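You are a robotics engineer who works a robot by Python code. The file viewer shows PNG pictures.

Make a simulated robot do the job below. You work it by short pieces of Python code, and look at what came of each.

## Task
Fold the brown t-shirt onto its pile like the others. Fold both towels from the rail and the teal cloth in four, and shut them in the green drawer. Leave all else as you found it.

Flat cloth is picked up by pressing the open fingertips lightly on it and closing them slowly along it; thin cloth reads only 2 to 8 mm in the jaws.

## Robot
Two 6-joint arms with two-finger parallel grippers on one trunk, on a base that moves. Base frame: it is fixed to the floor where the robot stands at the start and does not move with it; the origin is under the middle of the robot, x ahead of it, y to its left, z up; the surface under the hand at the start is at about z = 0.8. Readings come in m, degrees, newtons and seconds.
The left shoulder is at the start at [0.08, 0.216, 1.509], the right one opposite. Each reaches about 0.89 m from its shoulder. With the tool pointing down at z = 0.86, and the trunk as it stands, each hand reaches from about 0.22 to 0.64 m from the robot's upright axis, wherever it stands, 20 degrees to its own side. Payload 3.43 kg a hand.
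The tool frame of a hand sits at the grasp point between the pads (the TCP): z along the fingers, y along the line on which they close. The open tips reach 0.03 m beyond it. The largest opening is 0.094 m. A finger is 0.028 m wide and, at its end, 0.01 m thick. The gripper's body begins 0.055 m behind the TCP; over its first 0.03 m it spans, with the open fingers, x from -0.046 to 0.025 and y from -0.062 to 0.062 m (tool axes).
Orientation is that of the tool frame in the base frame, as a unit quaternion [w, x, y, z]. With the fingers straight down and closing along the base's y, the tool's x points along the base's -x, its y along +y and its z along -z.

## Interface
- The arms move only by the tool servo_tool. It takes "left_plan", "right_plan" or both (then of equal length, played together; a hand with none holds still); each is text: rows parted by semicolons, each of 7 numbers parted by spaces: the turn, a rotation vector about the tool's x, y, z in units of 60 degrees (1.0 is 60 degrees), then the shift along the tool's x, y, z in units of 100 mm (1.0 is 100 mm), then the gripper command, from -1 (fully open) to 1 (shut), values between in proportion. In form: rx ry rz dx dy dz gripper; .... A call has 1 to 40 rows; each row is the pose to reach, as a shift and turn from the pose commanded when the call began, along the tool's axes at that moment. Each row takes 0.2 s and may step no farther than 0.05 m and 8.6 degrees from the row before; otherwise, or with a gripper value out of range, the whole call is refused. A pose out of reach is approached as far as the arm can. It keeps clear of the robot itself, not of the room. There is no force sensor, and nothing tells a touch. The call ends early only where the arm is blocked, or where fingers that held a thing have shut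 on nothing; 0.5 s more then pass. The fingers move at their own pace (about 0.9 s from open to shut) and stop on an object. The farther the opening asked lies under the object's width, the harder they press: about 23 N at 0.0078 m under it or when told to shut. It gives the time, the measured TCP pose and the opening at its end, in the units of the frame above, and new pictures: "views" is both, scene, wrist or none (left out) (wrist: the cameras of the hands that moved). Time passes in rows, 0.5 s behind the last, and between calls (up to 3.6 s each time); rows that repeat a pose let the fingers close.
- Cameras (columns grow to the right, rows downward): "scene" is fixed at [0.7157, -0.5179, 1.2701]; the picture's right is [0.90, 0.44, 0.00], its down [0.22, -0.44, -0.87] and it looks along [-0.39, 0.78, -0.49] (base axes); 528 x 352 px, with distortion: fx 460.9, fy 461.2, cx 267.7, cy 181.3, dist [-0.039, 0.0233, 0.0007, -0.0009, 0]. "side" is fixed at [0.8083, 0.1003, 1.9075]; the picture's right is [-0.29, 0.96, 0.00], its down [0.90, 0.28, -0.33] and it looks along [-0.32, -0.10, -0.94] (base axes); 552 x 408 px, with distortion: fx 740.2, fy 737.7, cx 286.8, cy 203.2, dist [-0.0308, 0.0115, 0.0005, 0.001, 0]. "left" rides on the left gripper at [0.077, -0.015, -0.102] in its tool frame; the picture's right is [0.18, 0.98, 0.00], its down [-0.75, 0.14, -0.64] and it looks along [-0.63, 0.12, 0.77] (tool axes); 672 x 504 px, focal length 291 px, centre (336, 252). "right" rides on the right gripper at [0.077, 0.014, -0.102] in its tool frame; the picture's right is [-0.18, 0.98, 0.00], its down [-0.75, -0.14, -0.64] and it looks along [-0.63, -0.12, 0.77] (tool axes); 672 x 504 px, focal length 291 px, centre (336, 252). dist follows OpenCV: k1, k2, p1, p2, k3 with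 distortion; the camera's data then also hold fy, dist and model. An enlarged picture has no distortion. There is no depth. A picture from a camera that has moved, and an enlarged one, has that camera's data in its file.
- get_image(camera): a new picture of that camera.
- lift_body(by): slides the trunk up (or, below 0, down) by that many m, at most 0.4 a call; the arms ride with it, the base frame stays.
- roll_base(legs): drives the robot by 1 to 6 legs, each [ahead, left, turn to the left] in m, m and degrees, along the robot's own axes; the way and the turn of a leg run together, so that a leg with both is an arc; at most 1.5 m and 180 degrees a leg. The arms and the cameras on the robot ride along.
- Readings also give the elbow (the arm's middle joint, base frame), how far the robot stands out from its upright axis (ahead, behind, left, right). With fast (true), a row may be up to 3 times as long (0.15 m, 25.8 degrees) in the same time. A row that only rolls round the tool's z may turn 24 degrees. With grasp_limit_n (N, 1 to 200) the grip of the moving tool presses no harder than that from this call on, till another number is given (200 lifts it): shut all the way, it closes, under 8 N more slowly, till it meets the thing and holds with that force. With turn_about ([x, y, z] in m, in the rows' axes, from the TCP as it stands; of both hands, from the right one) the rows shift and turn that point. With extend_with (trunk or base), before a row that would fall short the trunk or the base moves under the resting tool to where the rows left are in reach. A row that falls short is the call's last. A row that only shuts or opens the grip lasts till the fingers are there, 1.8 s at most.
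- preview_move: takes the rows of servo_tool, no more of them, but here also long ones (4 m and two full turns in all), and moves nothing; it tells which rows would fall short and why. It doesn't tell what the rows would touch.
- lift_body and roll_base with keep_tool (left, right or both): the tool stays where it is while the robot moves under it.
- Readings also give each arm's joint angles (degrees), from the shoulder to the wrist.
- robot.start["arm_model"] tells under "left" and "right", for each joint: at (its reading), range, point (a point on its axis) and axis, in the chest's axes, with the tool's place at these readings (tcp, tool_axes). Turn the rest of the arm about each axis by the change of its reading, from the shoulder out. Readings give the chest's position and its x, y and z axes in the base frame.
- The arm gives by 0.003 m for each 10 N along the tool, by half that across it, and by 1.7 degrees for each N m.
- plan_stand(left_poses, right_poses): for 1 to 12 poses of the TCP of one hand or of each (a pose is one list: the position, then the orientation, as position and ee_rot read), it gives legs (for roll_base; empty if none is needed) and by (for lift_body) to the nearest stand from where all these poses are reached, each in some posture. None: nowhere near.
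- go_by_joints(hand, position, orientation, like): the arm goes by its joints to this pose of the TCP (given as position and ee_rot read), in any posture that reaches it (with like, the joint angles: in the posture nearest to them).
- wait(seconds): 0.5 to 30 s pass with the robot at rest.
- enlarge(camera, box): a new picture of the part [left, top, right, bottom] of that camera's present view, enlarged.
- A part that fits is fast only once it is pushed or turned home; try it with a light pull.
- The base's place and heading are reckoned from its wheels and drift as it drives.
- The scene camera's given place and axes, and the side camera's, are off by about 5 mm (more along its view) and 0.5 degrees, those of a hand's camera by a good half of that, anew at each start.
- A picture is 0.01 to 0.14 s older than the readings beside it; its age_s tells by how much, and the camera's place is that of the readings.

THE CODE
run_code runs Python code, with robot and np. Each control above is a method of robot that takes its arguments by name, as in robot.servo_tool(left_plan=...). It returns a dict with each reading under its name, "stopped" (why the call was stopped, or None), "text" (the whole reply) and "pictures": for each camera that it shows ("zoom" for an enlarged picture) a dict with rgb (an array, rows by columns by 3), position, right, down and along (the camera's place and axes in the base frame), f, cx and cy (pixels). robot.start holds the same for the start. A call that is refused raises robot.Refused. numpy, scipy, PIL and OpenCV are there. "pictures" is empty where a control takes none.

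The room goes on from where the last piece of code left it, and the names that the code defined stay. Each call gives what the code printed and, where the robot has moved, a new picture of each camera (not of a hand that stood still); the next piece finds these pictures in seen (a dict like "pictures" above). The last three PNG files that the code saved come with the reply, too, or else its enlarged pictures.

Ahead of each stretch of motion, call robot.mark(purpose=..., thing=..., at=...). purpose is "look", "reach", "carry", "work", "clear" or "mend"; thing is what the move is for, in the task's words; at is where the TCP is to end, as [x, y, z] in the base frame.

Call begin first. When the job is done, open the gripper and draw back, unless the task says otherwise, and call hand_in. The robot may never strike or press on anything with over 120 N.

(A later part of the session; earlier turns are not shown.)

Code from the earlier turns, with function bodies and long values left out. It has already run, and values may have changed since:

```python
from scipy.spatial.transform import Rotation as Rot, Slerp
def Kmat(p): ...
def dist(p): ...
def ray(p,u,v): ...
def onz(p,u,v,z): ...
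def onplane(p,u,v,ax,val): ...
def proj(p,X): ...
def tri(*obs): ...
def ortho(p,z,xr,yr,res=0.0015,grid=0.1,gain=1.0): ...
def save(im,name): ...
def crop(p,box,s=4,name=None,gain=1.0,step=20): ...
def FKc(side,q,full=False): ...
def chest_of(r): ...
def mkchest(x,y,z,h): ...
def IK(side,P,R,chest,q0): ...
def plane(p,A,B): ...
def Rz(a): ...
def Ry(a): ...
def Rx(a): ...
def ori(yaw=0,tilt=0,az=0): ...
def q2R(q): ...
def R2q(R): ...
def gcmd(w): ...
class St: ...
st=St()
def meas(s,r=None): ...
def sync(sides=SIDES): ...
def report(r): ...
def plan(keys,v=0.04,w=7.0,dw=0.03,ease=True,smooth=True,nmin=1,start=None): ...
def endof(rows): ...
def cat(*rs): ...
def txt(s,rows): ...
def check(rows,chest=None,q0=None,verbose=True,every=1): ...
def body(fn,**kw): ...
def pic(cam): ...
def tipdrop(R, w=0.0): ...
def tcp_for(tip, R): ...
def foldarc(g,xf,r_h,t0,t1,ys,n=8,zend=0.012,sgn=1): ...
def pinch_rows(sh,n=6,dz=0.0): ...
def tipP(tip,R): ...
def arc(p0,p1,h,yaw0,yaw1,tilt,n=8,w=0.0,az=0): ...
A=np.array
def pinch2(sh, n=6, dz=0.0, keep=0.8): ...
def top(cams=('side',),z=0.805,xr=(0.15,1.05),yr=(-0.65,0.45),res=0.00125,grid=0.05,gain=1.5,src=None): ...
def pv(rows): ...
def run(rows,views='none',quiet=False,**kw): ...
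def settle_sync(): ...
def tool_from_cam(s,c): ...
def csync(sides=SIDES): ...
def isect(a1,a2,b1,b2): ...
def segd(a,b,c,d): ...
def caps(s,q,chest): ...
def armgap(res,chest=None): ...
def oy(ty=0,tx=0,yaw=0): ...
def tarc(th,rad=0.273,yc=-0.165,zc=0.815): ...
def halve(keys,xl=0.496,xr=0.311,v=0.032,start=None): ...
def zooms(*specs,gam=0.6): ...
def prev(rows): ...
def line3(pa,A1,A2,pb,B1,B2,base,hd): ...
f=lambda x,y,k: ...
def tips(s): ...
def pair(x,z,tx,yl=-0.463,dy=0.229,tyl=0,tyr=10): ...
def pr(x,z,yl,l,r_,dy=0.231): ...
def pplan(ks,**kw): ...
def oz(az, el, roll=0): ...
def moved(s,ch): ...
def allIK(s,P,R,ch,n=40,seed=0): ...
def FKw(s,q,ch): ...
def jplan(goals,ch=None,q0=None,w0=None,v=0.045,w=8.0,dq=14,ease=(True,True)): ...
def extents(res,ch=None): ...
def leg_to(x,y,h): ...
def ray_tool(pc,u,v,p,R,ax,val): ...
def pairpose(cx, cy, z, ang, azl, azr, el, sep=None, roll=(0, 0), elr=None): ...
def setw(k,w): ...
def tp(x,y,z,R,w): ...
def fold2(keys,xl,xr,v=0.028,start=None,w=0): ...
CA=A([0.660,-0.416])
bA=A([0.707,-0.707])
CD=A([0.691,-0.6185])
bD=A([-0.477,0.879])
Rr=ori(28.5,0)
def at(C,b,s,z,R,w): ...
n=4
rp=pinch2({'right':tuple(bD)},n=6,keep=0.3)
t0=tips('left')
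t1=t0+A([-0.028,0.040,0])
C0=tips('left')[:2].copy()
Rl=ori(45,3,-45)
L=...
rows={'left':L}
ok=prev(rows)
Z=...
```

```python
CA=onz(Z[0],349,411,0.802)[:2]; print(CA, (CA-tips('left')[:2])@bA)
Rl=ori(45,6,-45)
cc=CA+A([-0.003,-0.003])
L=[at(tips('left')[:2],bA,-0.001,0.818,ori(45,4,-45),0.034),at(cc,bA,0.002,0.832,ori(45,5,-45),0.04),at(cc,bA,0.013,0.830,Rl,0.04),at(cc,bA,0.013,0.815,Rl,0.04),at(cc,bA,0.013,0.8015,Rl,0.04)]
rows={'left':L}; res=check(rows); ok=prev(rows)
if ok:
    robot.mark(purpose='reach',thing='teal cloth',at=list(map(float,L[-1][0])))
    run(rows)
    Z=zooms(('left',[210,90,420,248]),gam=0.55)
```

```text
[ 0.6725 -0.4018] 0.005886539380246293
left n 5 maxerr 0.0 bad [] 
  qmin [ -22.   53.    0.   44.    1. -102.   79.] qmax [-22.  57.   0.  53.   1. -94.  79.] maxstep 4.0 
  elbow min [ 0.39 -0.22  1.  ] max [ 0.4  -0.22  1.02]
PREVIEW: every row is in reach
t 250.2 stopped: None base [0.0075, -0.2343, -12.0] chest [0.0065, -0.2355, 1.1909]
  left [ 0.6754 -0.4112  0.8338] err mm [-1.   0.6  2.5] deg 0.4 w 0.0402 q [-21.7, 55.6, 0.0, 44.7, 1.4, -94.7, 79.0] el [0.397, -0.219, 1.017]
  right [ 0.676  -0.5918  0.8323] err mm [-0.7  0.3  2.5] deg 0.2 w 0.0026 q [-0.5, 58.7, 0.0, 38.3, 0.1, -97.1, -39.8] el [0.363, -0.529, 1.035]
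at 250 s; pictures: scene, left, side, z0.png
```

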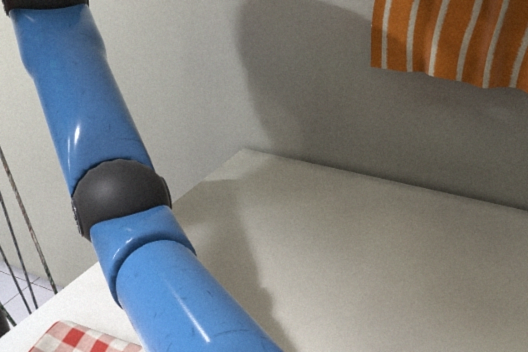

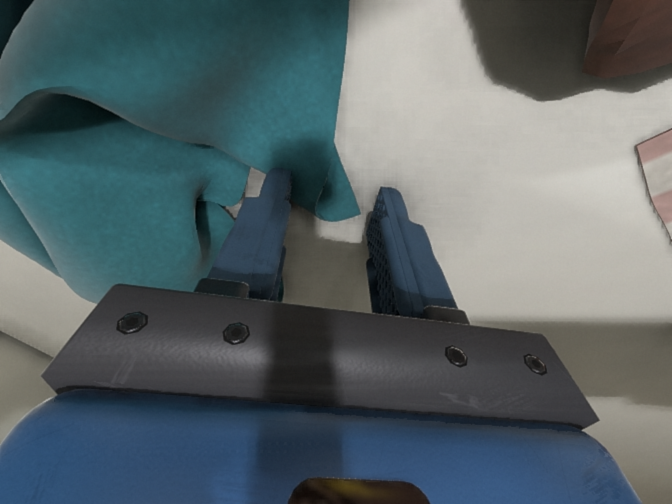

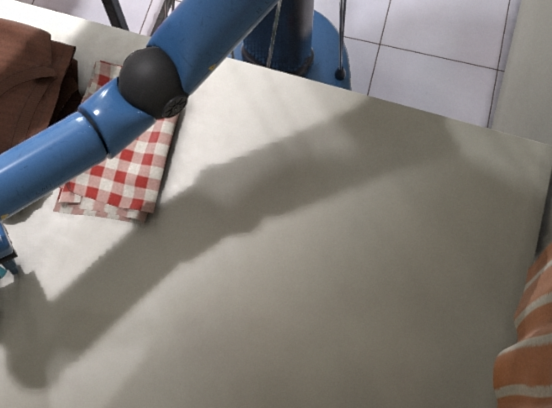

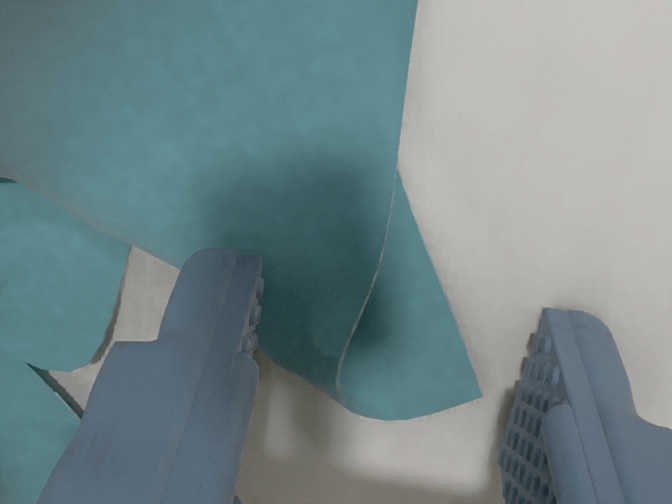

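```python
rp=pinch2({'left':tuple(bA)},n=6,keep=0.4)
run(rp)
Z=zooms(('left',[240,110,420,245]),gam=0.55)
```

```text
t 252.0 stopped: None base [0.0075, -0.2343, -12.0] chest [0.0065, -0.2355, 1.1908]
  left [ 0.6805 -0.4166  0.8335] err mm [-1.6  0.8  1.3] deg 0.3 w 0.0082 q [-21.9, 57.5, 0.0, 40.8, 1.4, -92.4, 79.2] el [0.401, -0.223, 1.028]
  right [ 0.676  -0.5917  0.8323] err mm [-0.7  0.4  2.5] deg 0.2 w 0.0026 q [-0.5, 58.7, 0.0, 38.3, 0.1, -97.1, -39.8] el [0.363, -0.529, 1.034]
at 252 s; pictures: scene, left, side, z0.png
```

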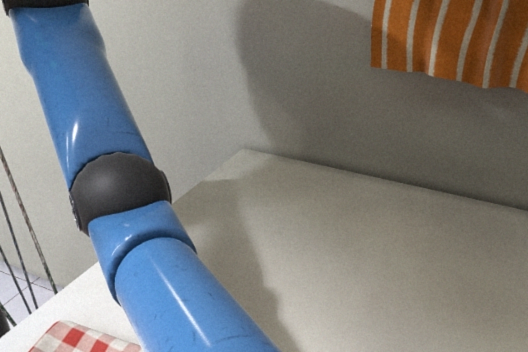

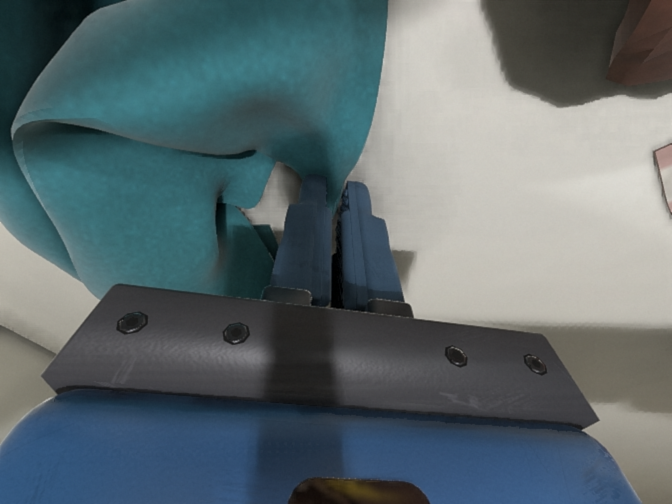

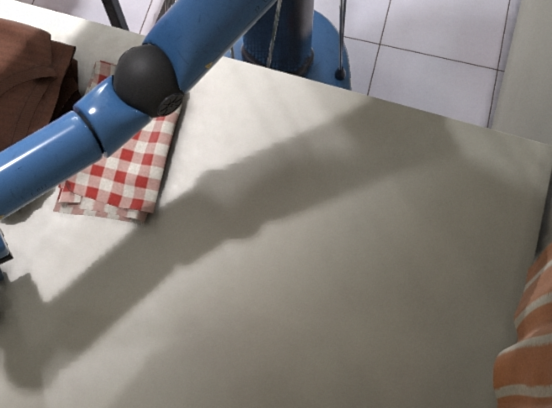

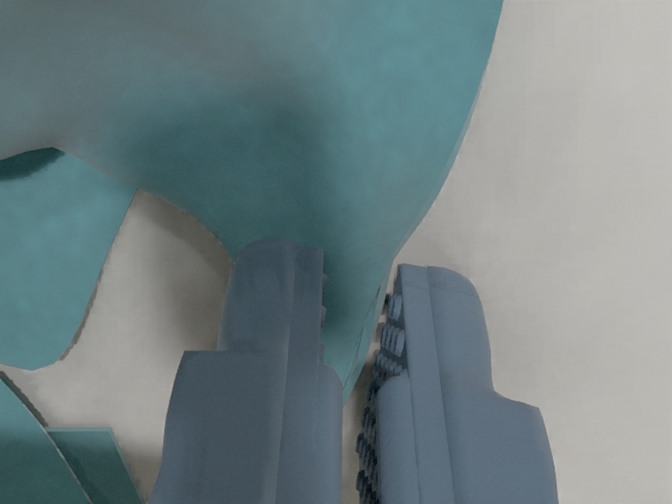

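```python
KL=[tp(0.676,-0.405,0.835,ori(52,11,-30),0),tp(0.668,-0.375,0.875,ori(68,18,-22),0),tp(0.662,-0.352,0.905,ori(80,24,-20),0)]
KR=[tp(0.674,-0.592,0.835,ori(10,7,-8),0),tp(0.668,-0.59,0.875,ori(-35,17,-4),0),tp(0.662,-0.585,0.905,ori(-82,24,4),0)]
rows=plan({'left':KL,'right':KR},v=0.02,w=8)
res=check(rows); armgap(res); ok=prev(rows)
if ok:
    robot.mark(purpose='work',thing='teal cloth',at=list(map(float,rows['left'][-1][0])))
    run(rows)
```

```text
left n 16 maxerr 0.0 bad [] 
  qmin [ -22.   40.    0.   45.   -5. -108.   80.] qmax [-20.  56.   0.  92.   1. -94. 110.] maxstep 9.0 
  elbow min [ 0.35 -0.22  0.94] max [ 0.4  -0.18  1.02]
right n 16 maxerr 0.0 bad [] 
  qmin [  -0.   42.    0.   42.    0. -106.  -36.] qmax [  2.  57.   0.  86.   7. -98.  72.] maxstep 9.0 
  elbow min [ 0.3  -0.53  0.95] max [ 0.36 -0.52  1.03]
arm gap (np.float64(0.037), 0, 'cam', 'body')
PREVIEW: every row is in reach
t 255.8 stopped: None base [0.0075, -0.2343, -12.0] chest [0.008, -0.236, 1.1908]
  left [ 0.65   -0.3477  0.9313] err mm [-0.5  0.1 -1.1] deg 0.0 w 0.0028 q [-20.2, 39.5, 0.0, 92.3, -5.1, -108.2, 109.6] el [0.35, -0.18, 0.935]
  right [ 0.6503 -0.5862  0.9313] err mm [ 0.5 -0.3 -1.1] deg 0.4 w 0.0026 q [1.7, 42.5, 0.0, 86.5, 7.4, -106.2, 72.0] el [0.305, -0.528, 0.949]
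at 256 s; pictures: scene, right, left, side
```

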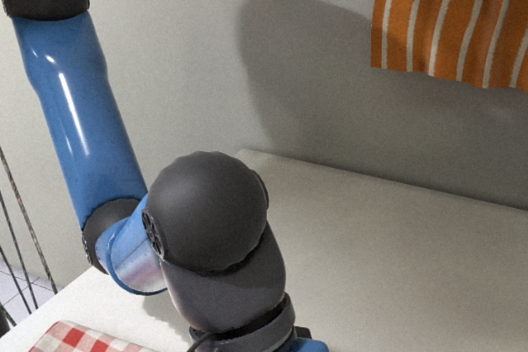

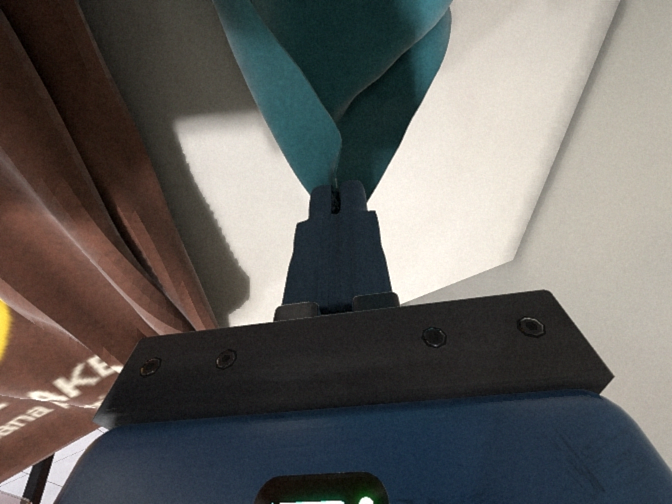

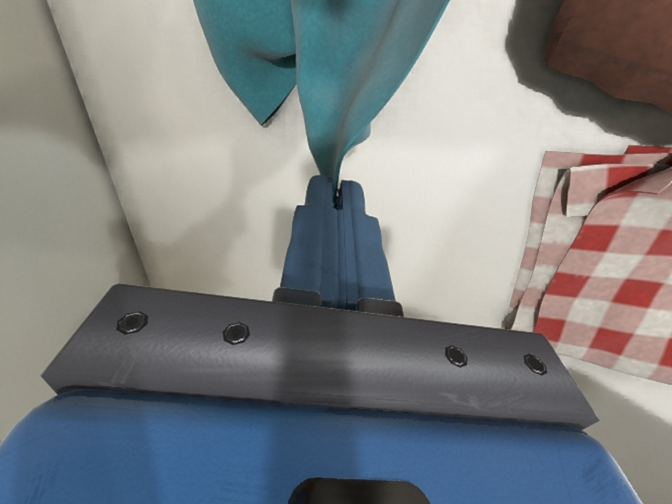

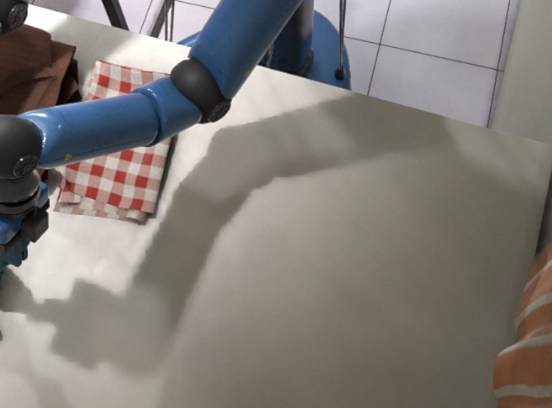

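```python
robot.mark(purpose='carry',thing='teal cloth',at=[0.62,-0.35,1.15])
r=body('lift_body',by=0.14)
Z=zooms(('left',[180,0,500,240]),('right',[180,0,500,240]),gam=0.6)
```

```text
t 258.1 stopped: None base [0.0074, -0.2343, -12.0] chest [0.0081, -0.2361, 1.3297]
  left [ 0.65   -0.3476  1.0707] err mm [0. 0. 0.] deg 0.0 w 0.0028 q [-20.2, 39.5, 0.0, 92.3, -5.1, -108.3, 109.6] el [0.35, -0.18, 1.074]
  right [ 0.6499 -0.5856  1.07  ] err mm [0. 0. 0.] deg 0.0 w 0.0026 q [1.7, 42.4, 0.0, 86.6, 7.4, -106.2, 71.9] el [0.305, -0.528, 1.087]
at 259 s; pictures: scene, right, left, side, z0.png, z1.png
```

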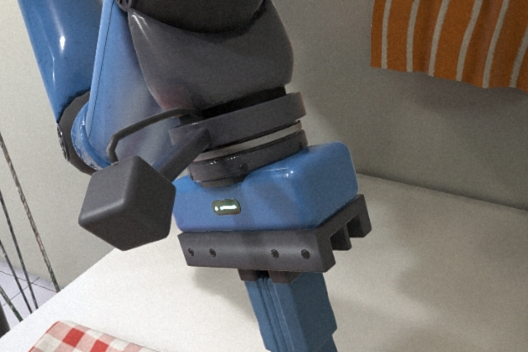

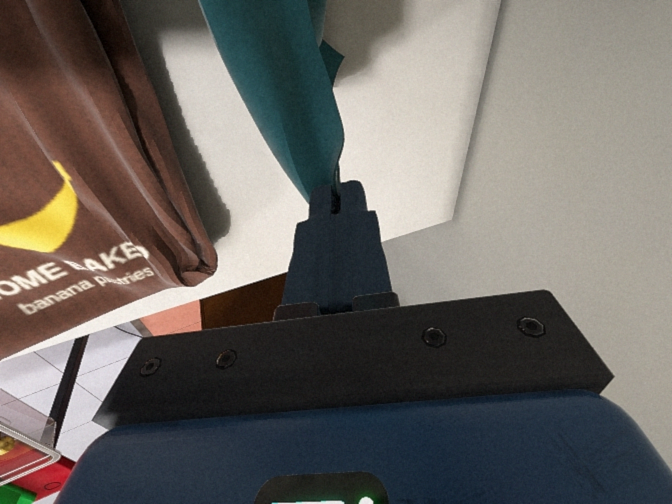

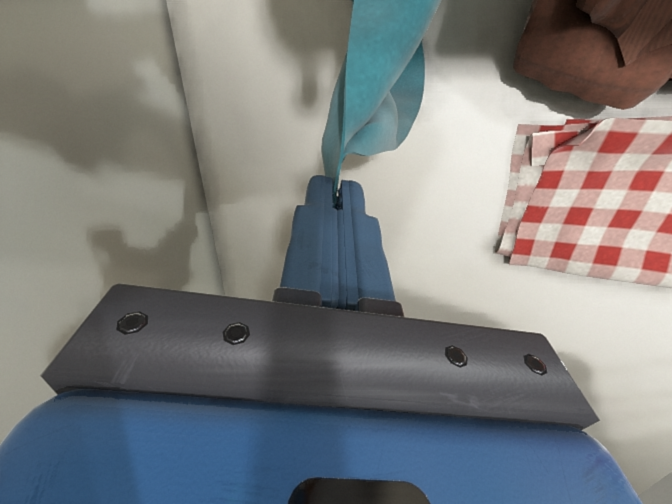

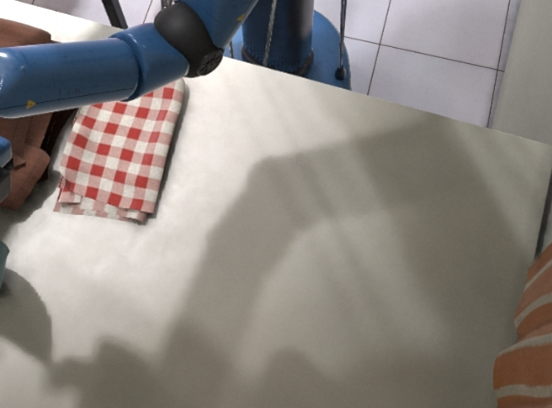

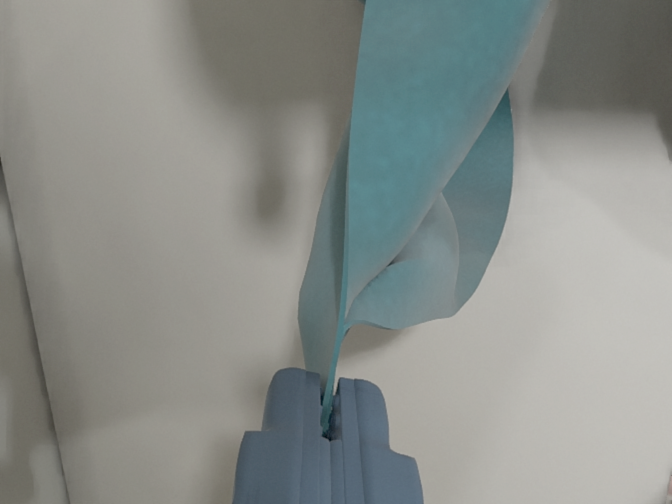

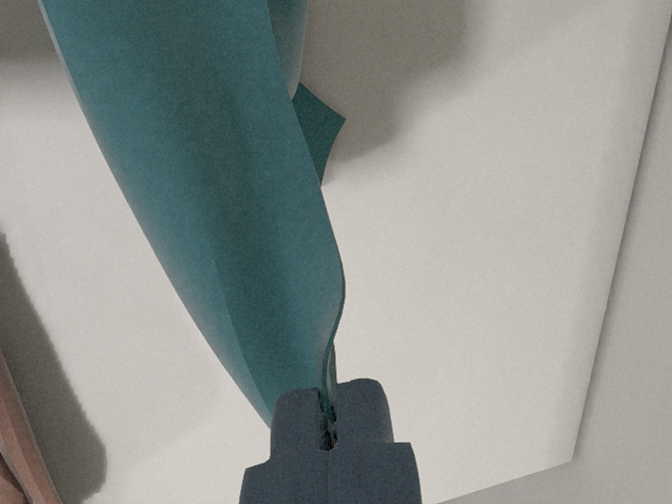

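```python
csync()
print(np.degrees(Rot.from_matrix(oz(-20,-66,180).T@st.cmd['left'][1]).magnitude()),np.degrees(Rot.from_matrix(oz(4,-66,0).T@st.cmd['right'][1]).magnitude()))
kl,kr=pairpose(0.642,-0.455,1.14,-4,-24,8,-27,sep=0.252,roll=(180,0))
rows=plan({'left':[kl],'right':[kr]},v=0.03,w=7)
res=check(rows); armgap(res); ok=prev(rows)
if ok:
    robot.mark(purpose='carry',thing='teal cloth',at=[0.60,0.02,1.15])
    run(rows,quiet=True)
    r=body('roll_base',legs=[leg_to(-0.03,-0.02,2)])
```

```text
csync left [1.2 0.1 1. ]
csync right [ 0.7 -1.5  1.4]
9.9702544347717 3.8960309035935774
left n 8 maxerr 0.0 bad [] 
  qmin [ -21.   22.    0.   95.   -8. -107.   94.] qmax [-20.  38.   0. 122.  -6. -82. 108.] maxstep 6.0 
  elbow min [ 0.28 -0.18  1.01] max [ 0.35 -0.13  1.07]
right n 8 maxerr 0.0 bad [] 
  qmin [   2.   25.    0.   90.    9. -105.   72.] qmax [  9.  41.   0. 117.  26. -83.  73.] maxstep 6.0 
  elbow min [ 0.22 -0.53  1.02] max [ 0.3  -0.53  1.08]
arm gap (np.float64(0.047), 0, 'cam', 'cam')
PREVIEW: every row is in reach
t 263.5 stopped: None base [-0.0258, -0.0204, 1.4] chest [-0.0298, -0.019, 1.3297]
  left [0.5895 0.0464 1.1538] err mm [0. 0. 0.] deg 0.0 w 0.0028 q [-19.8, 22.5, 0.0, 122.5, -7.1, -82.6, 94.7] el [0.2081, 0.144, 1.009]
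  right [ 0.6327 -0.2158  1.1539] err mm [0. 0. 0.] deg 0.0 w 0.0026 q [8.7, 25.0, 0.0, 117.5, 25.3, -83.1, 72.8] el [0.241, -0.256, 1.017]
at 264 s; pictures: scene, right, left, side
```

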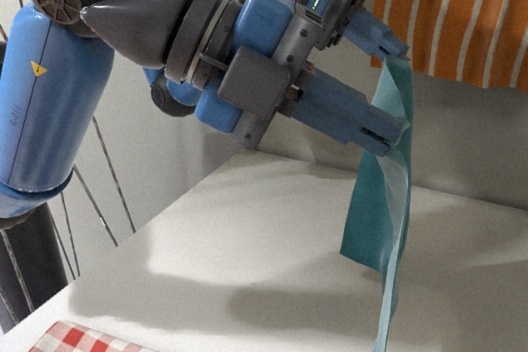

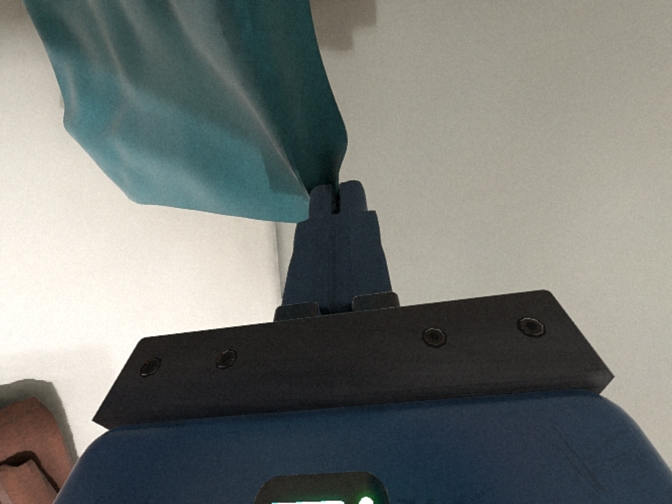

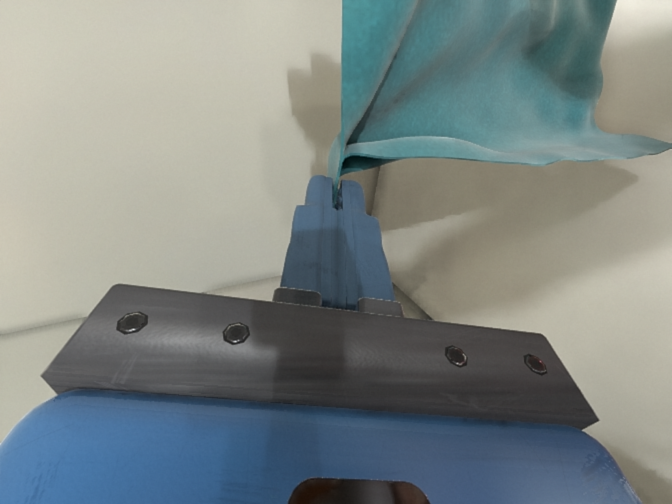

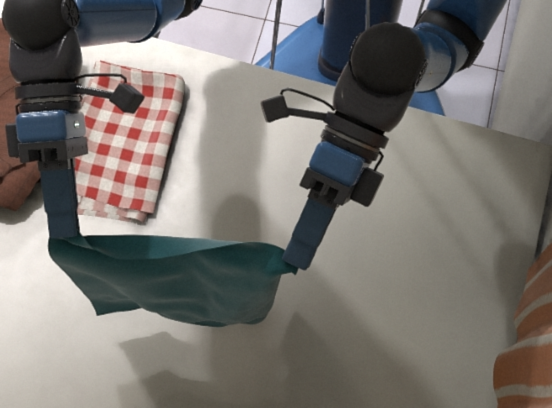

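```python
csync()
Z=zooms(('side',[30,180,330,360]),('scene',[280,20,480,352]),gam=0.55)
print(tips('left'),tips('right'),np.linalg.norm(tips('left')-tips('right')))
pS=seen['side'];pC=seen['scene'];pL=seen['left'];pR=seen['right']
print('bottom left',tri((pC,341,253),(pL,671,146)))
print('bottom right',tri((pS,97,315),(pR,133,202)),tri((pS,97,315),(pR,64,124)))
```

```text
csync left [ 0.7 -0.8  0.6]
csync right [ 0.  -2.3  0.6]
[0.6165 0.0409 1.1407] [ 0.6577 -0.2084  1.1409] 0.25268760320126743
bottom left (array([0.5772, 0.0034, 0.8576]), [0.0007, 0.0007])
bottom right (array([ 0.6977, -0.2291,  0.8574]), [0.0099, 0.0099]) (array([ 0.6785, -0.1875,  0.8665]), [0.0336, 0.0336])
at 266 s; pictures: z0.png, z1.png
```

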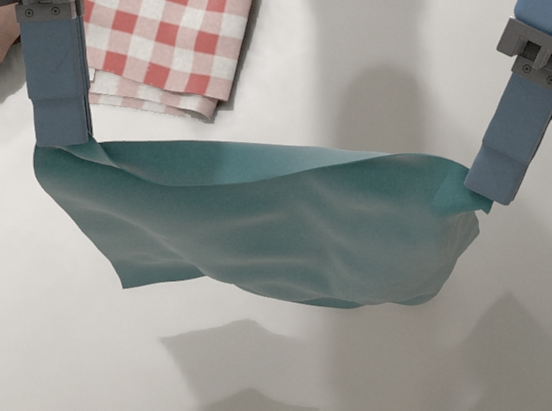

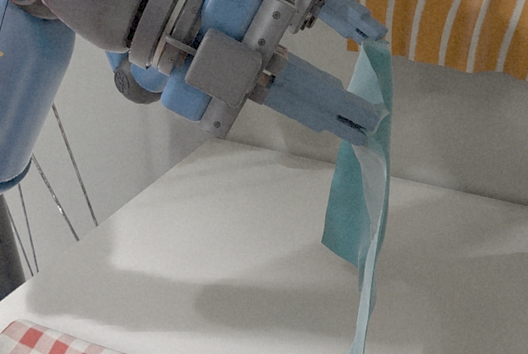

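```python
YC=0.03
def tk(x,z,el,sep=0.27,toe=14,yc=None): return pairpose(x,YC if yc is None else yc,z,0,-toe,toe,el,sep=sep,roll=(180,0))
rows=pplan([tk(0.615,1.115,-32)],v=0.025)
res=check(rows); armgap(res); ok=prev(rows)
t2=pplan([tk(0.575,1.075,-38),tk(0.515,1.022,-46),tk(0.43,0.955,-55)],v=0.03,start=endof(rows))
t3=pplan([tk(0.47,0.955,-55),tk(0.53,0.915,-58),tk(0.575,0.85,-60),tk(0.582,0.82,-60)],v=0.025,start=endof(t2))
res=check(cat(rows,t2,t3)); armgap(res); prev(cat(rows,t2,t3))
if ok:
    robot.mark(purpose='carry',thing='teal cloth',at=list(map(float,rows['left'][-1][0])))
    run(rows)
    Z=zooms(('side',[110,150,430,370]),gam=0.55)
```

```text
left n 7 maxerr 0.0 bad [] 
  qmin [-18.  21.   0. 123.  -5. -87.  81.] qmax [  1.  22.   0. 124.  14. -83.  94.] maxstep 4.0 
  elbow min [0.21 0.15 1.  ] max [0.21 0.2  1.01]
right n 7 maxerr 0.0 bad [] 
  qmin [-11.  20.   0. 118.   2. -87.  74.] qmax [  7.  24.   0. 124.  23. -83.  89.] maxstep 4.0 
  elbow min [ 0.21 -0.25  1.  ] max [ 0.24 -0.2   1.02]
arm gap (np.float64(0.109), 0, 'cam', 'cam')
PREVIEW: every row is in reach
left n 27 maxerr 0.0 bad [] 
  qmin [-18.  -7.   0.  93.  -5. -97.  77.] qmax [  1.  22.   0. 138.  14. -75.  94.] maxstep 5.0 
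  elbow min [0.04 0.15 0.97] max [0.21 0.2  1.01]
right n 27 maxerr 0.0 bad [] 
  qmin [-20.  -6.   0.  93.  -4. -97.  74.] qmax [  7.  24.   0. 137.  23. -74.  96.] maxstep 5.0 
  elbow min [ 0.05 -0.25  0.97] max [ 0.24 -0.2   1.02]
arm gap (np.float64(0.089), 26, 'cam', 'cam')
PREVIEW: every row is in reach
t 267.9 stopped: None base [-0.0258, -0.0207, 1.4] chest [-0.0299, -0.0197, 1.3297]
  left [0.5892 0.1707 1.1303] err mm [-1.1 -0.5 -0.6] deg 0.2 w 0.0028 q [0.7, 20.4, 0.0, 123.8, 13.8, -87.4, 80.7] el [0.205, 0.204, 1.003]
  right [ 0.5901 -0.109   1.1305] err mm [-0.2  2.2 -0.4] deg 0.2 w 0.0026 q [-10.9, 20.2, 0.0, 124.3, 1.5, -86.6, 89.2] el [0.212, -0.198, 1.003]
at 269 s; pictures: scene, right, left, side, z0.png
```

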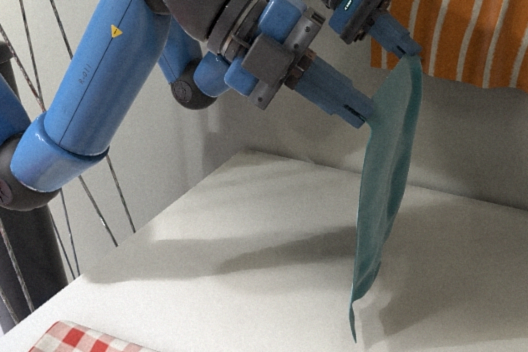

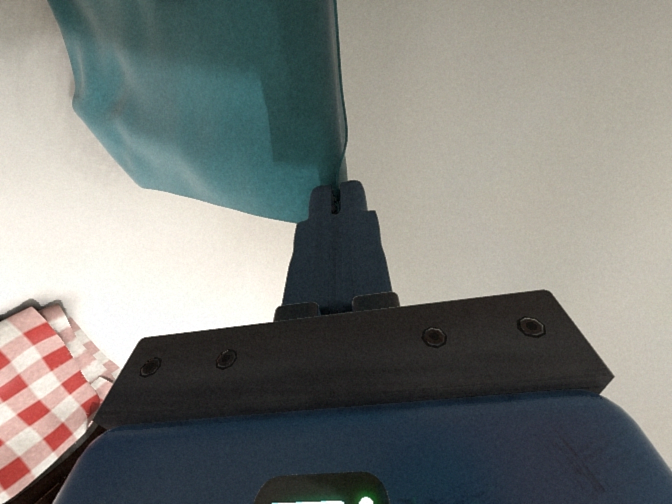

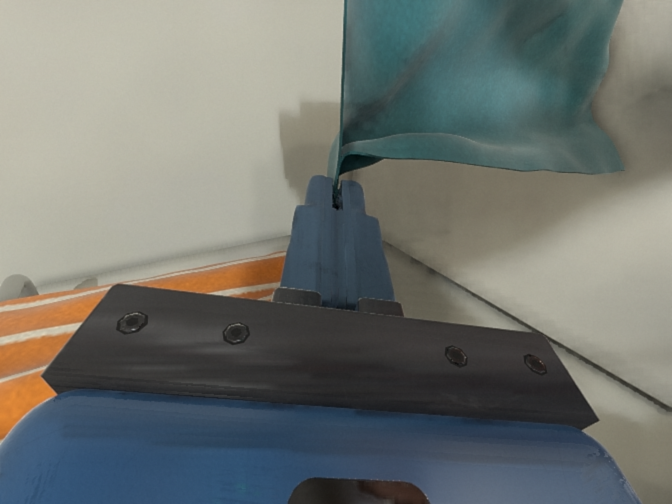

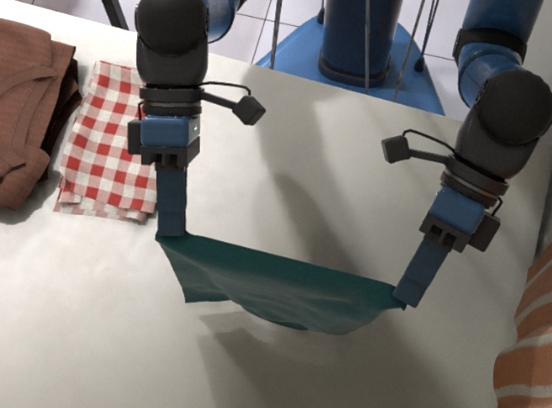

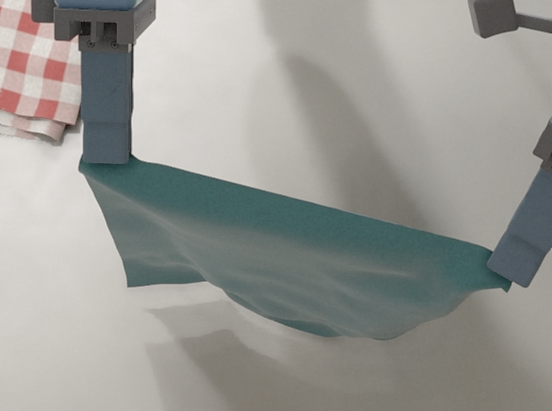

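```python
t2=pplan([tk(0.575,1.078,-38,0.268),tk(0.51,1.02,-46,0.268),tk(0.42,0.945,-55,0.268)],v=0.03)
res=check(t2); ok=prev(t2)
if ok:
    robot.mark(purpose='work',thing='teal cloth',at=list(map(float,t2['left'][-1][0])))
    run(t2)
    top(('side',),z=0.803,xr=(0.3,0.75),yr=(-0.25,0.3),res=0.0007,gain=1.3)
```

```text
left n 10 maxerr 0.0 bad [] 
  qmin [ -2. -10.   0. 125.   8. -96.  79.] qmax [  1.  19.   0. 139.  13. -89.  81.] maxstep 4.0 
  elbow min [0.02 0.2  0.97] max [0.2 0.2 1. ]
right n 10 maxerr 0.0 bad [] 
  qmin [-21.  -9.   0. 125.  -5. -95.  89.] qmax [-11.  19.   0. 138.   1. -88.  97.] maxstep 4.0 
  elbow min [ 0.04 -0.24  0.97] max [ 0.2 -0.2  1. ]
PREVIEW: every row is in reach
t 273.1 stopped: None base [-0.0258, -0.0207, 1.4] chest [-0.0299, -0.0197, 1.3297]
  left [0.4023 0.1679 0.9691] err mm [-1.  -0.3 -0.5] deg 0.1 w 0.0028 q [-1.9, -10.0, 0.0, 138.9, 7.9, -94.5, 79.4] el [0.017, 0.198, 0.966]
  right [ 0.403  -0.1065  0.9683] err mm [-0.3  1.7 -1.3] deg 0.4 w 0.0026 q [-21.1, -8.8, 0.0, 137.6, -4.9, -93.8, 96.6] el [0.038, -0.24, 0.966]
at 273 s; pictures: scene, right, left, side, top_side.png
```

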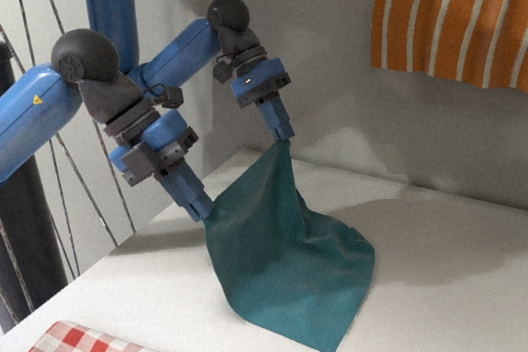

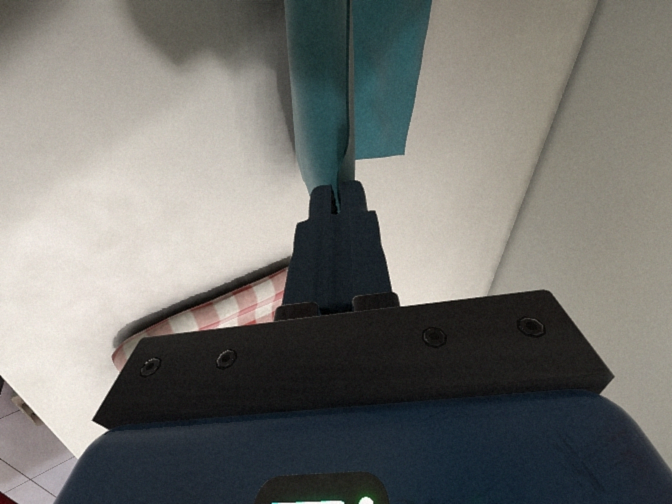

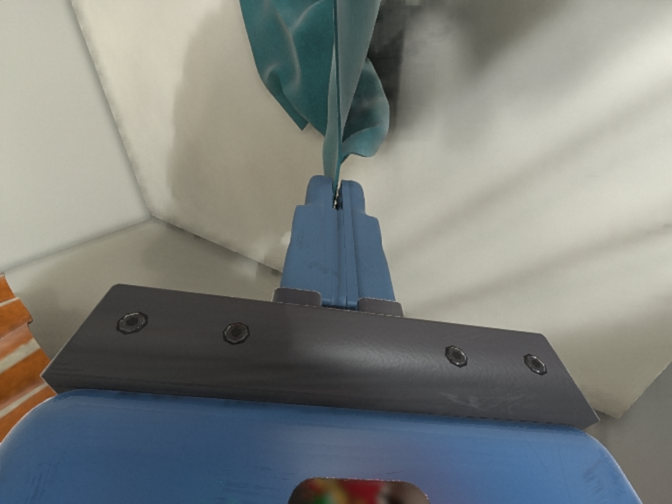

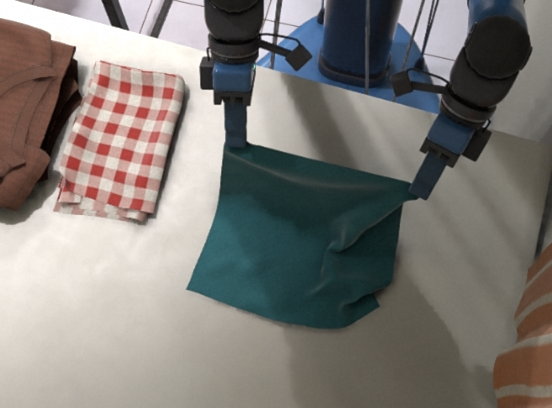

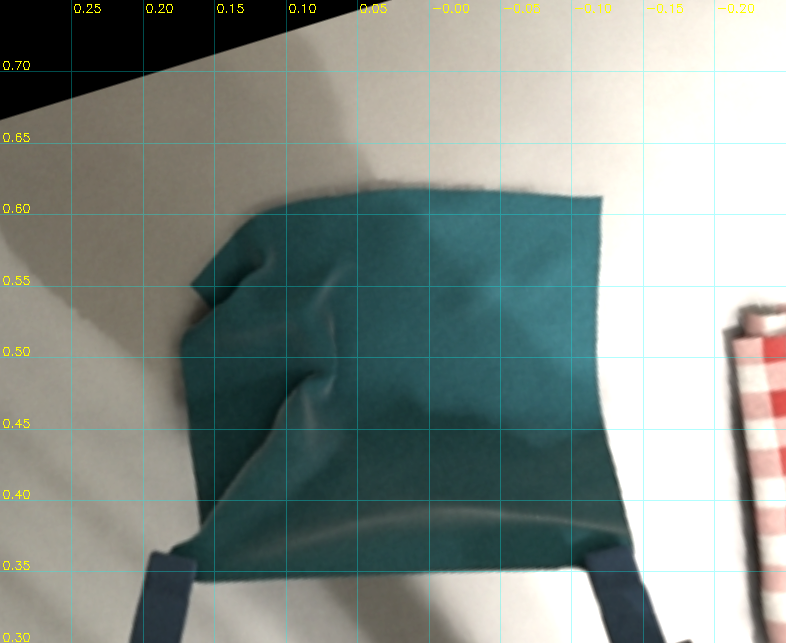

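```python
t2=pplan([tk(0.325,0.915,-63,0.268)],v=0.025)
res=check(t2); ok=prev(t2)
if ok:
    run(t2)
    top(('side',),z=0.803,xr=(0.25,0.7),yr=(-0.25,0.3),res=0.0007,gain=1.3)
```

```text
left n 6 maxerr 0.0 bad [] 
  qmin [ -4. -23.   0. 140.   5. -97.  79.] qmax [ -2. -11.   0. 146.   8. -95.  80.] maxstep 3.0 
  elbow min [-0.06  0.2   0.97] max [0.01 0.2  0.98]
right n 6 maxerr 0.0 bad [] 
  qmin [-30. -20.   0. 138.  -8. -98.  97.] qmax [-22. -10.   0. 144.  -5. -95. 105.] maxstep 2.0 
  elbow min [-0.02 -0.28  0.97] max [ 0.03 -0.24  0.98]
PREVIEW: every row is in reach
t 274.7 stopped: None base [-0.0258, -0.0207, 1.4] chest [-0.03, -0.0197, 1.3297]
  left [0.3109 0.1673 0.9417] err mm [-0.9  0.  -0. ] deg 0.3 w 0.0028 q [-4.0, -23.3, 0.0, 146.4, 5.5, -96.5, 80.3] el [-0.065, 0.203, 0.982]
  right [ 0.3116 -0.1065  0.9407] err mm [-0.2  0.8 -1. ] deg 0.4 w 0.0026 q [-30.3, -20.1, 0.0, 144.0, -7.9, -97.7, 104.8] el [-0.02, -0.28, 0.977]
at 275 s; pictures: scene, right, left, side, top_side.png
```

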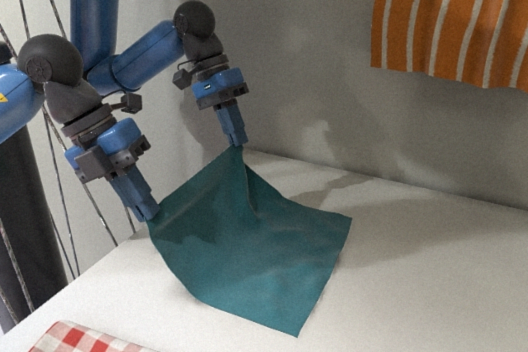

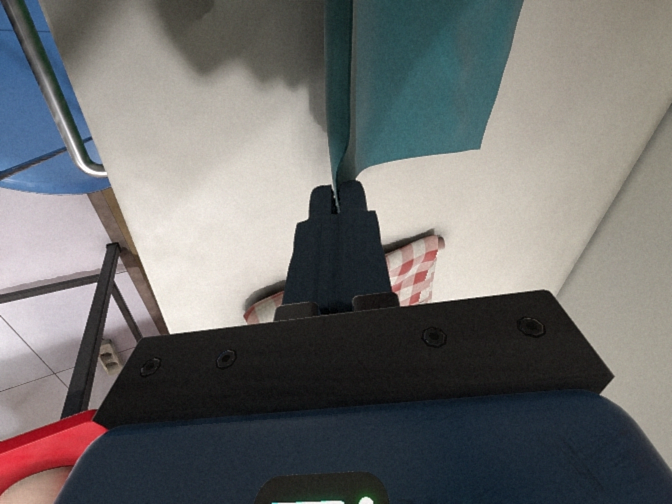

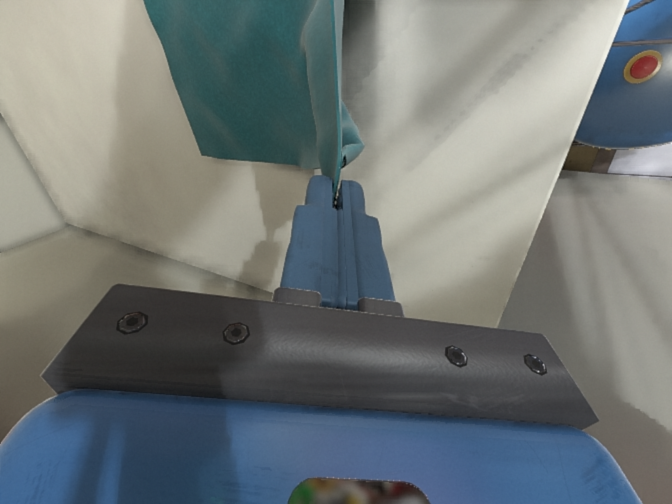

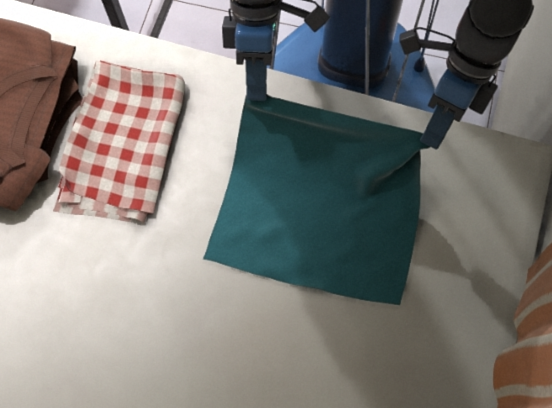

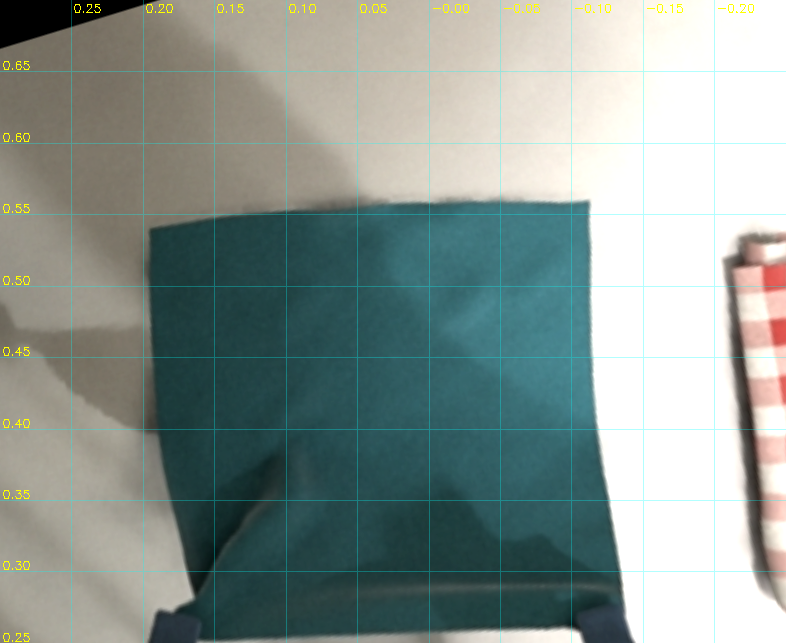

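```python
Hd1=seen['right']; Hd1L=seen['left']
cl=onz(seen['left'],201,155,0.802); cr=onz(seen['right'],480,149,0.802); print(cl,cr)
def tk2(x,z,el,sep=0.268,toe=12,yc=0.036,ang=2.5): return pairpose(x,yc,z,ang,ang-toe,ang+toe,el,sep=sep,roll=(180,0))
t3=pplan([tk2(0.37,0.92,-63,yc=0.032,ang=1),tk2(0.43,0.915,-66),tk2(0.48,0.885,-70),tk2(0.513,0.848,-74),tk2(0.528,0.822,-76)],v=0.024)
res=check(t3); armgap(res); ok=prev(t3)
if ok:
    robot.mark(purpose='work',thing='teal cloth',at=list(map(float,t3['left'][-1][0])))
    run(t3)
    top(('side',),z=0.805,xr=(0.25,0.7),yr=(-0.25,0.3),res=0.0007,gain=1.5)
```

```text
[0.5563 0.1882 0.802 ] [ 0.5689 -0.1208  0.802 ]
left n 12 maxerr 0.0 bad [] 
  qmin [  -5.  -21.    0.   97.    2. -104.   81.] qmax [ -4.  12.   0. 145.   5. -95.  84.] maxstep 6.0 
  elbow min [-0.05  0.19  0.97] max [0.15 0.2  0.98]
right n 12 maxerr 0.0 bad [] 
  qmin [ -29.  -18.    0.   93.   -8. -103.   91.] qmax [-14.  14.   0. 143.  -0. -94. 104.] maxstep 6.0 
  elbow min [-0.01 -0.27  0.97] max [ 0.18 -0.2   0.99]
arm gap (np.float64(0.066), 11, 'cam', 'cam')
PREVIEW: every row is in reach
t 277.7 stopped: None base [-0.0258, -0.0207, 1.4] chest [-0.03, -0.0196, 1.3297]
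  left [0.5139 0.1705 0.8507] err mm [-1.1 -0.6 -0.4] deg 0.2 w 0.0028 q [-4.2, 11.5, 0.0, 97.4, 1.8, -94.8, 83.4] el [0.152, 0.193, 0.982]
  right [ 0.5269 -0.0978  0.8504] err mm [ 0.1  1.9 -0.7] deg 0.2 w 0.0026 q [-14.6, 14.4, 0.0, 93.3, -0.3, -93.5, 91.7] el [0.177, -0.198, 0.988]
at 278 s; pictures: scene, right, left, side, top_side.png
```

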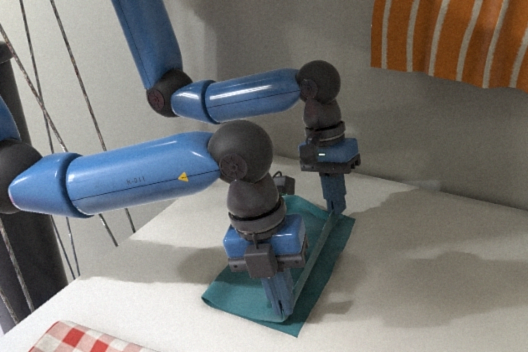

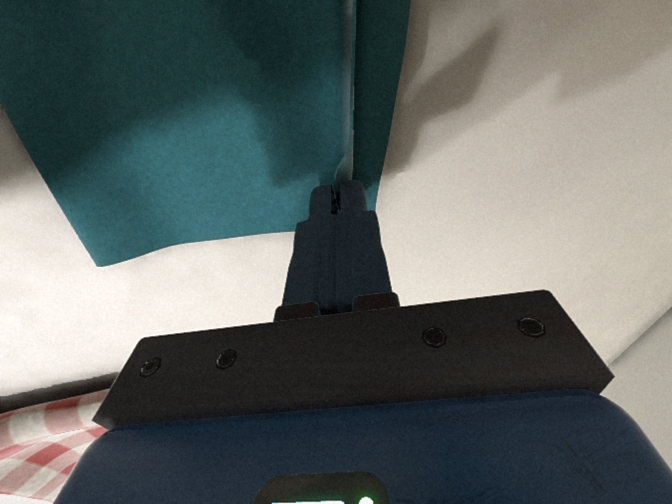

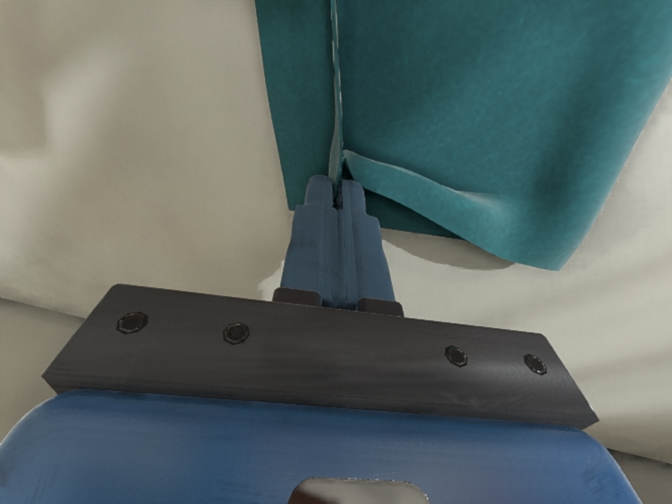

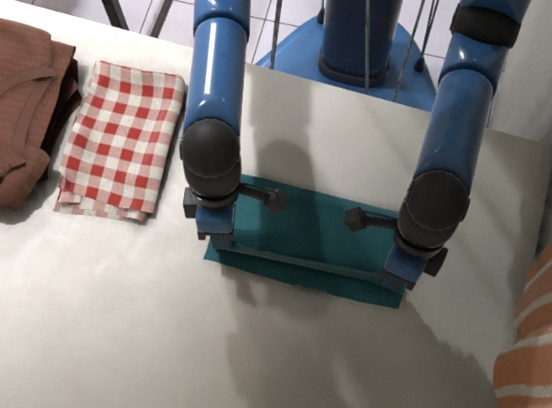

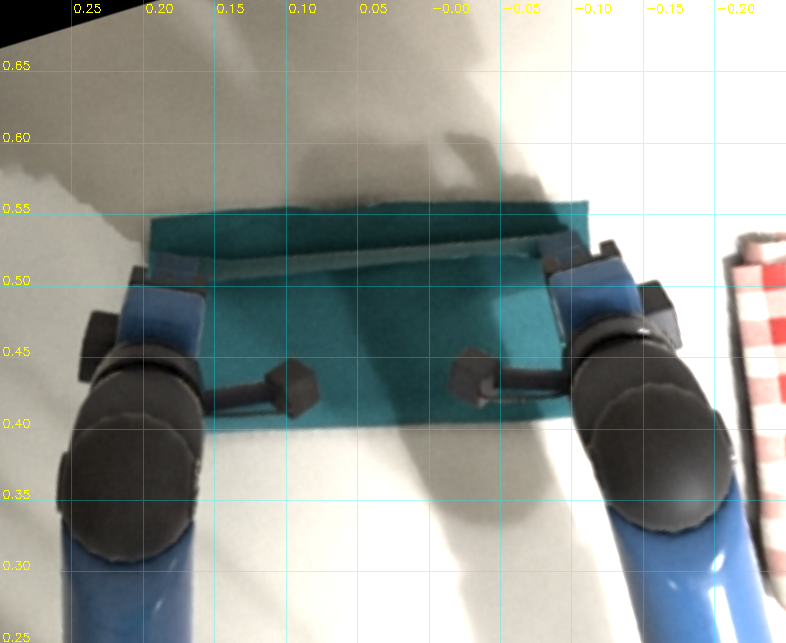

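```python
Z=zooms(('left',[270,90,570,315]),('scene',[270,170,380,260]),('scene',[190,250,330,345]),gam=0.5)
```

```text
at 278 s; pictures: z0.png, z1.png, z2.png
```

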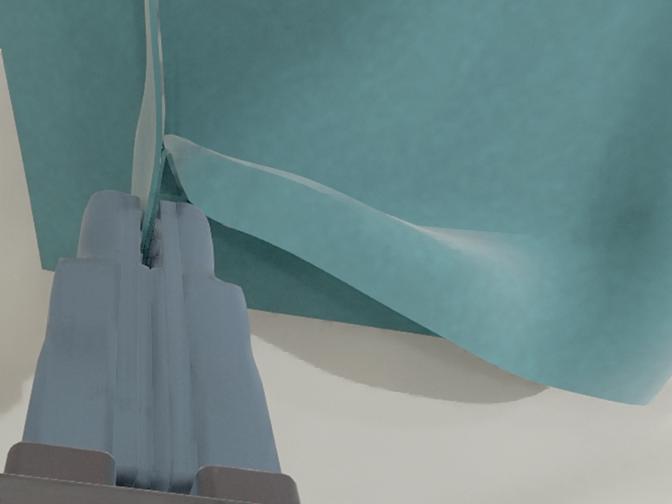

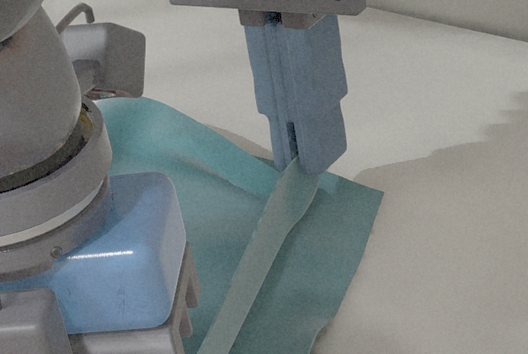

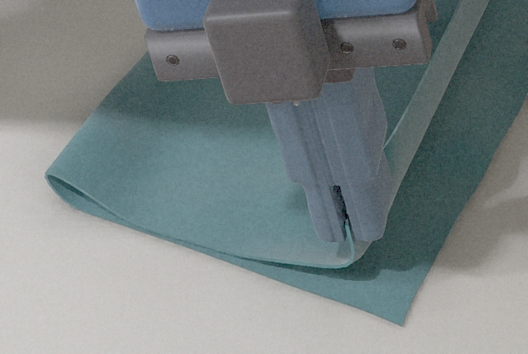

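```python
def shift(s,d,w,R=None):
    t=tips(s)+A(d); R=st.cmd[s][1] if R is None else R; return (tipP(t,R),R,w)
r1=plan({'left':[shift('left',[0.010,0.002,-0.002],0.012),shift('left',[0.045,0.012,-0.003],0.026)],'right':[shift('right',[0.010,0,-0.002],0.012),shift('right',[0.043,-0.003,-0.003],0.026)]},v=0.009,dw=0.008,ease=False)
r2=plan({'left':[tp(0.57,0.175,0.865,ori(75,13),0.035),tp(0.56,0.10,0.90,ori(40,8),0.04),tp(0.55,0.02,0.90,ori(10,4),0.04)],
         'right':[tp(0.565,-0.105,0.865,ori(-65,14),0.035),tp(0.49,-0.125,0.89,ori(-35,15),0.04),tp(0.43,-0.13,0.885,ori(-10,16),0.04)]},v=0.035,w=8,start=endof(r1))
rows=cat(r1,r2); res=check(rows); armgap(res); ok=prev(rows)
if ok:
    robot.mark(purpose='clear',thing='teal cloth',at=list(map(float,rows['left'][-1][0])))
    run(rows)
    top(('side','left','right'),z=0.806,xr=(0.33,0.66),yr=(-0.2,0.26),res=0.0006,gain=1.6)
```

```text
left n 17 maxerr 0.0 bad [] 
  qmin [ -22.   13.    0.   84.   -2. -111.   29.] qmax [ -2.  31.   0.  96.   2. -92.  83.] maxstep 7.0 
  elbow min [0.16 0.12 0.98] max [0.25 0.2  1.04]
right n 17 maxerr 0.0 bad [] 
  qmin [ -17.    1.    0.   83.   -5. -108.   26.] qmax [-13.  21.   0. 123.   0. -90.  91.] maxstep 7.0 
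  elbow min [ 0.09 -0.22  0.97] max [ 0.21 -0.19  1.  ]
arm gap (np.float64(0.046), 16, 'cam', 'body')
PREVIEW: every row is in reach
t 281.5 stopped: None base [-0.0258, -0.0207, 1.4] chest [-0.0299, -0.0196, 1.3297]
  left [0.5472 0.0191 0.9298] err mm [-0.7 -0.9 -0.1] deg 0.1 w 0.0398 q [-21.7, 30.6, 0.0, 83.9, -1.4, -110.7, 29.5] el [0.247, 0.124, 1.037]
  right [ 0.4222 -0.1285  0.9128] err mm [ 0.5  1.5 -1. ] deg 0.1 w 0.04 q [-17.0, 0.6, 0.0, 122.5, -5.3, -107.9, 26.3] el [0.094, -0.22, 0.968]
at 281 s; pictures: scene, right, left, side, top_side.png, top_left.png, top_right.png
```

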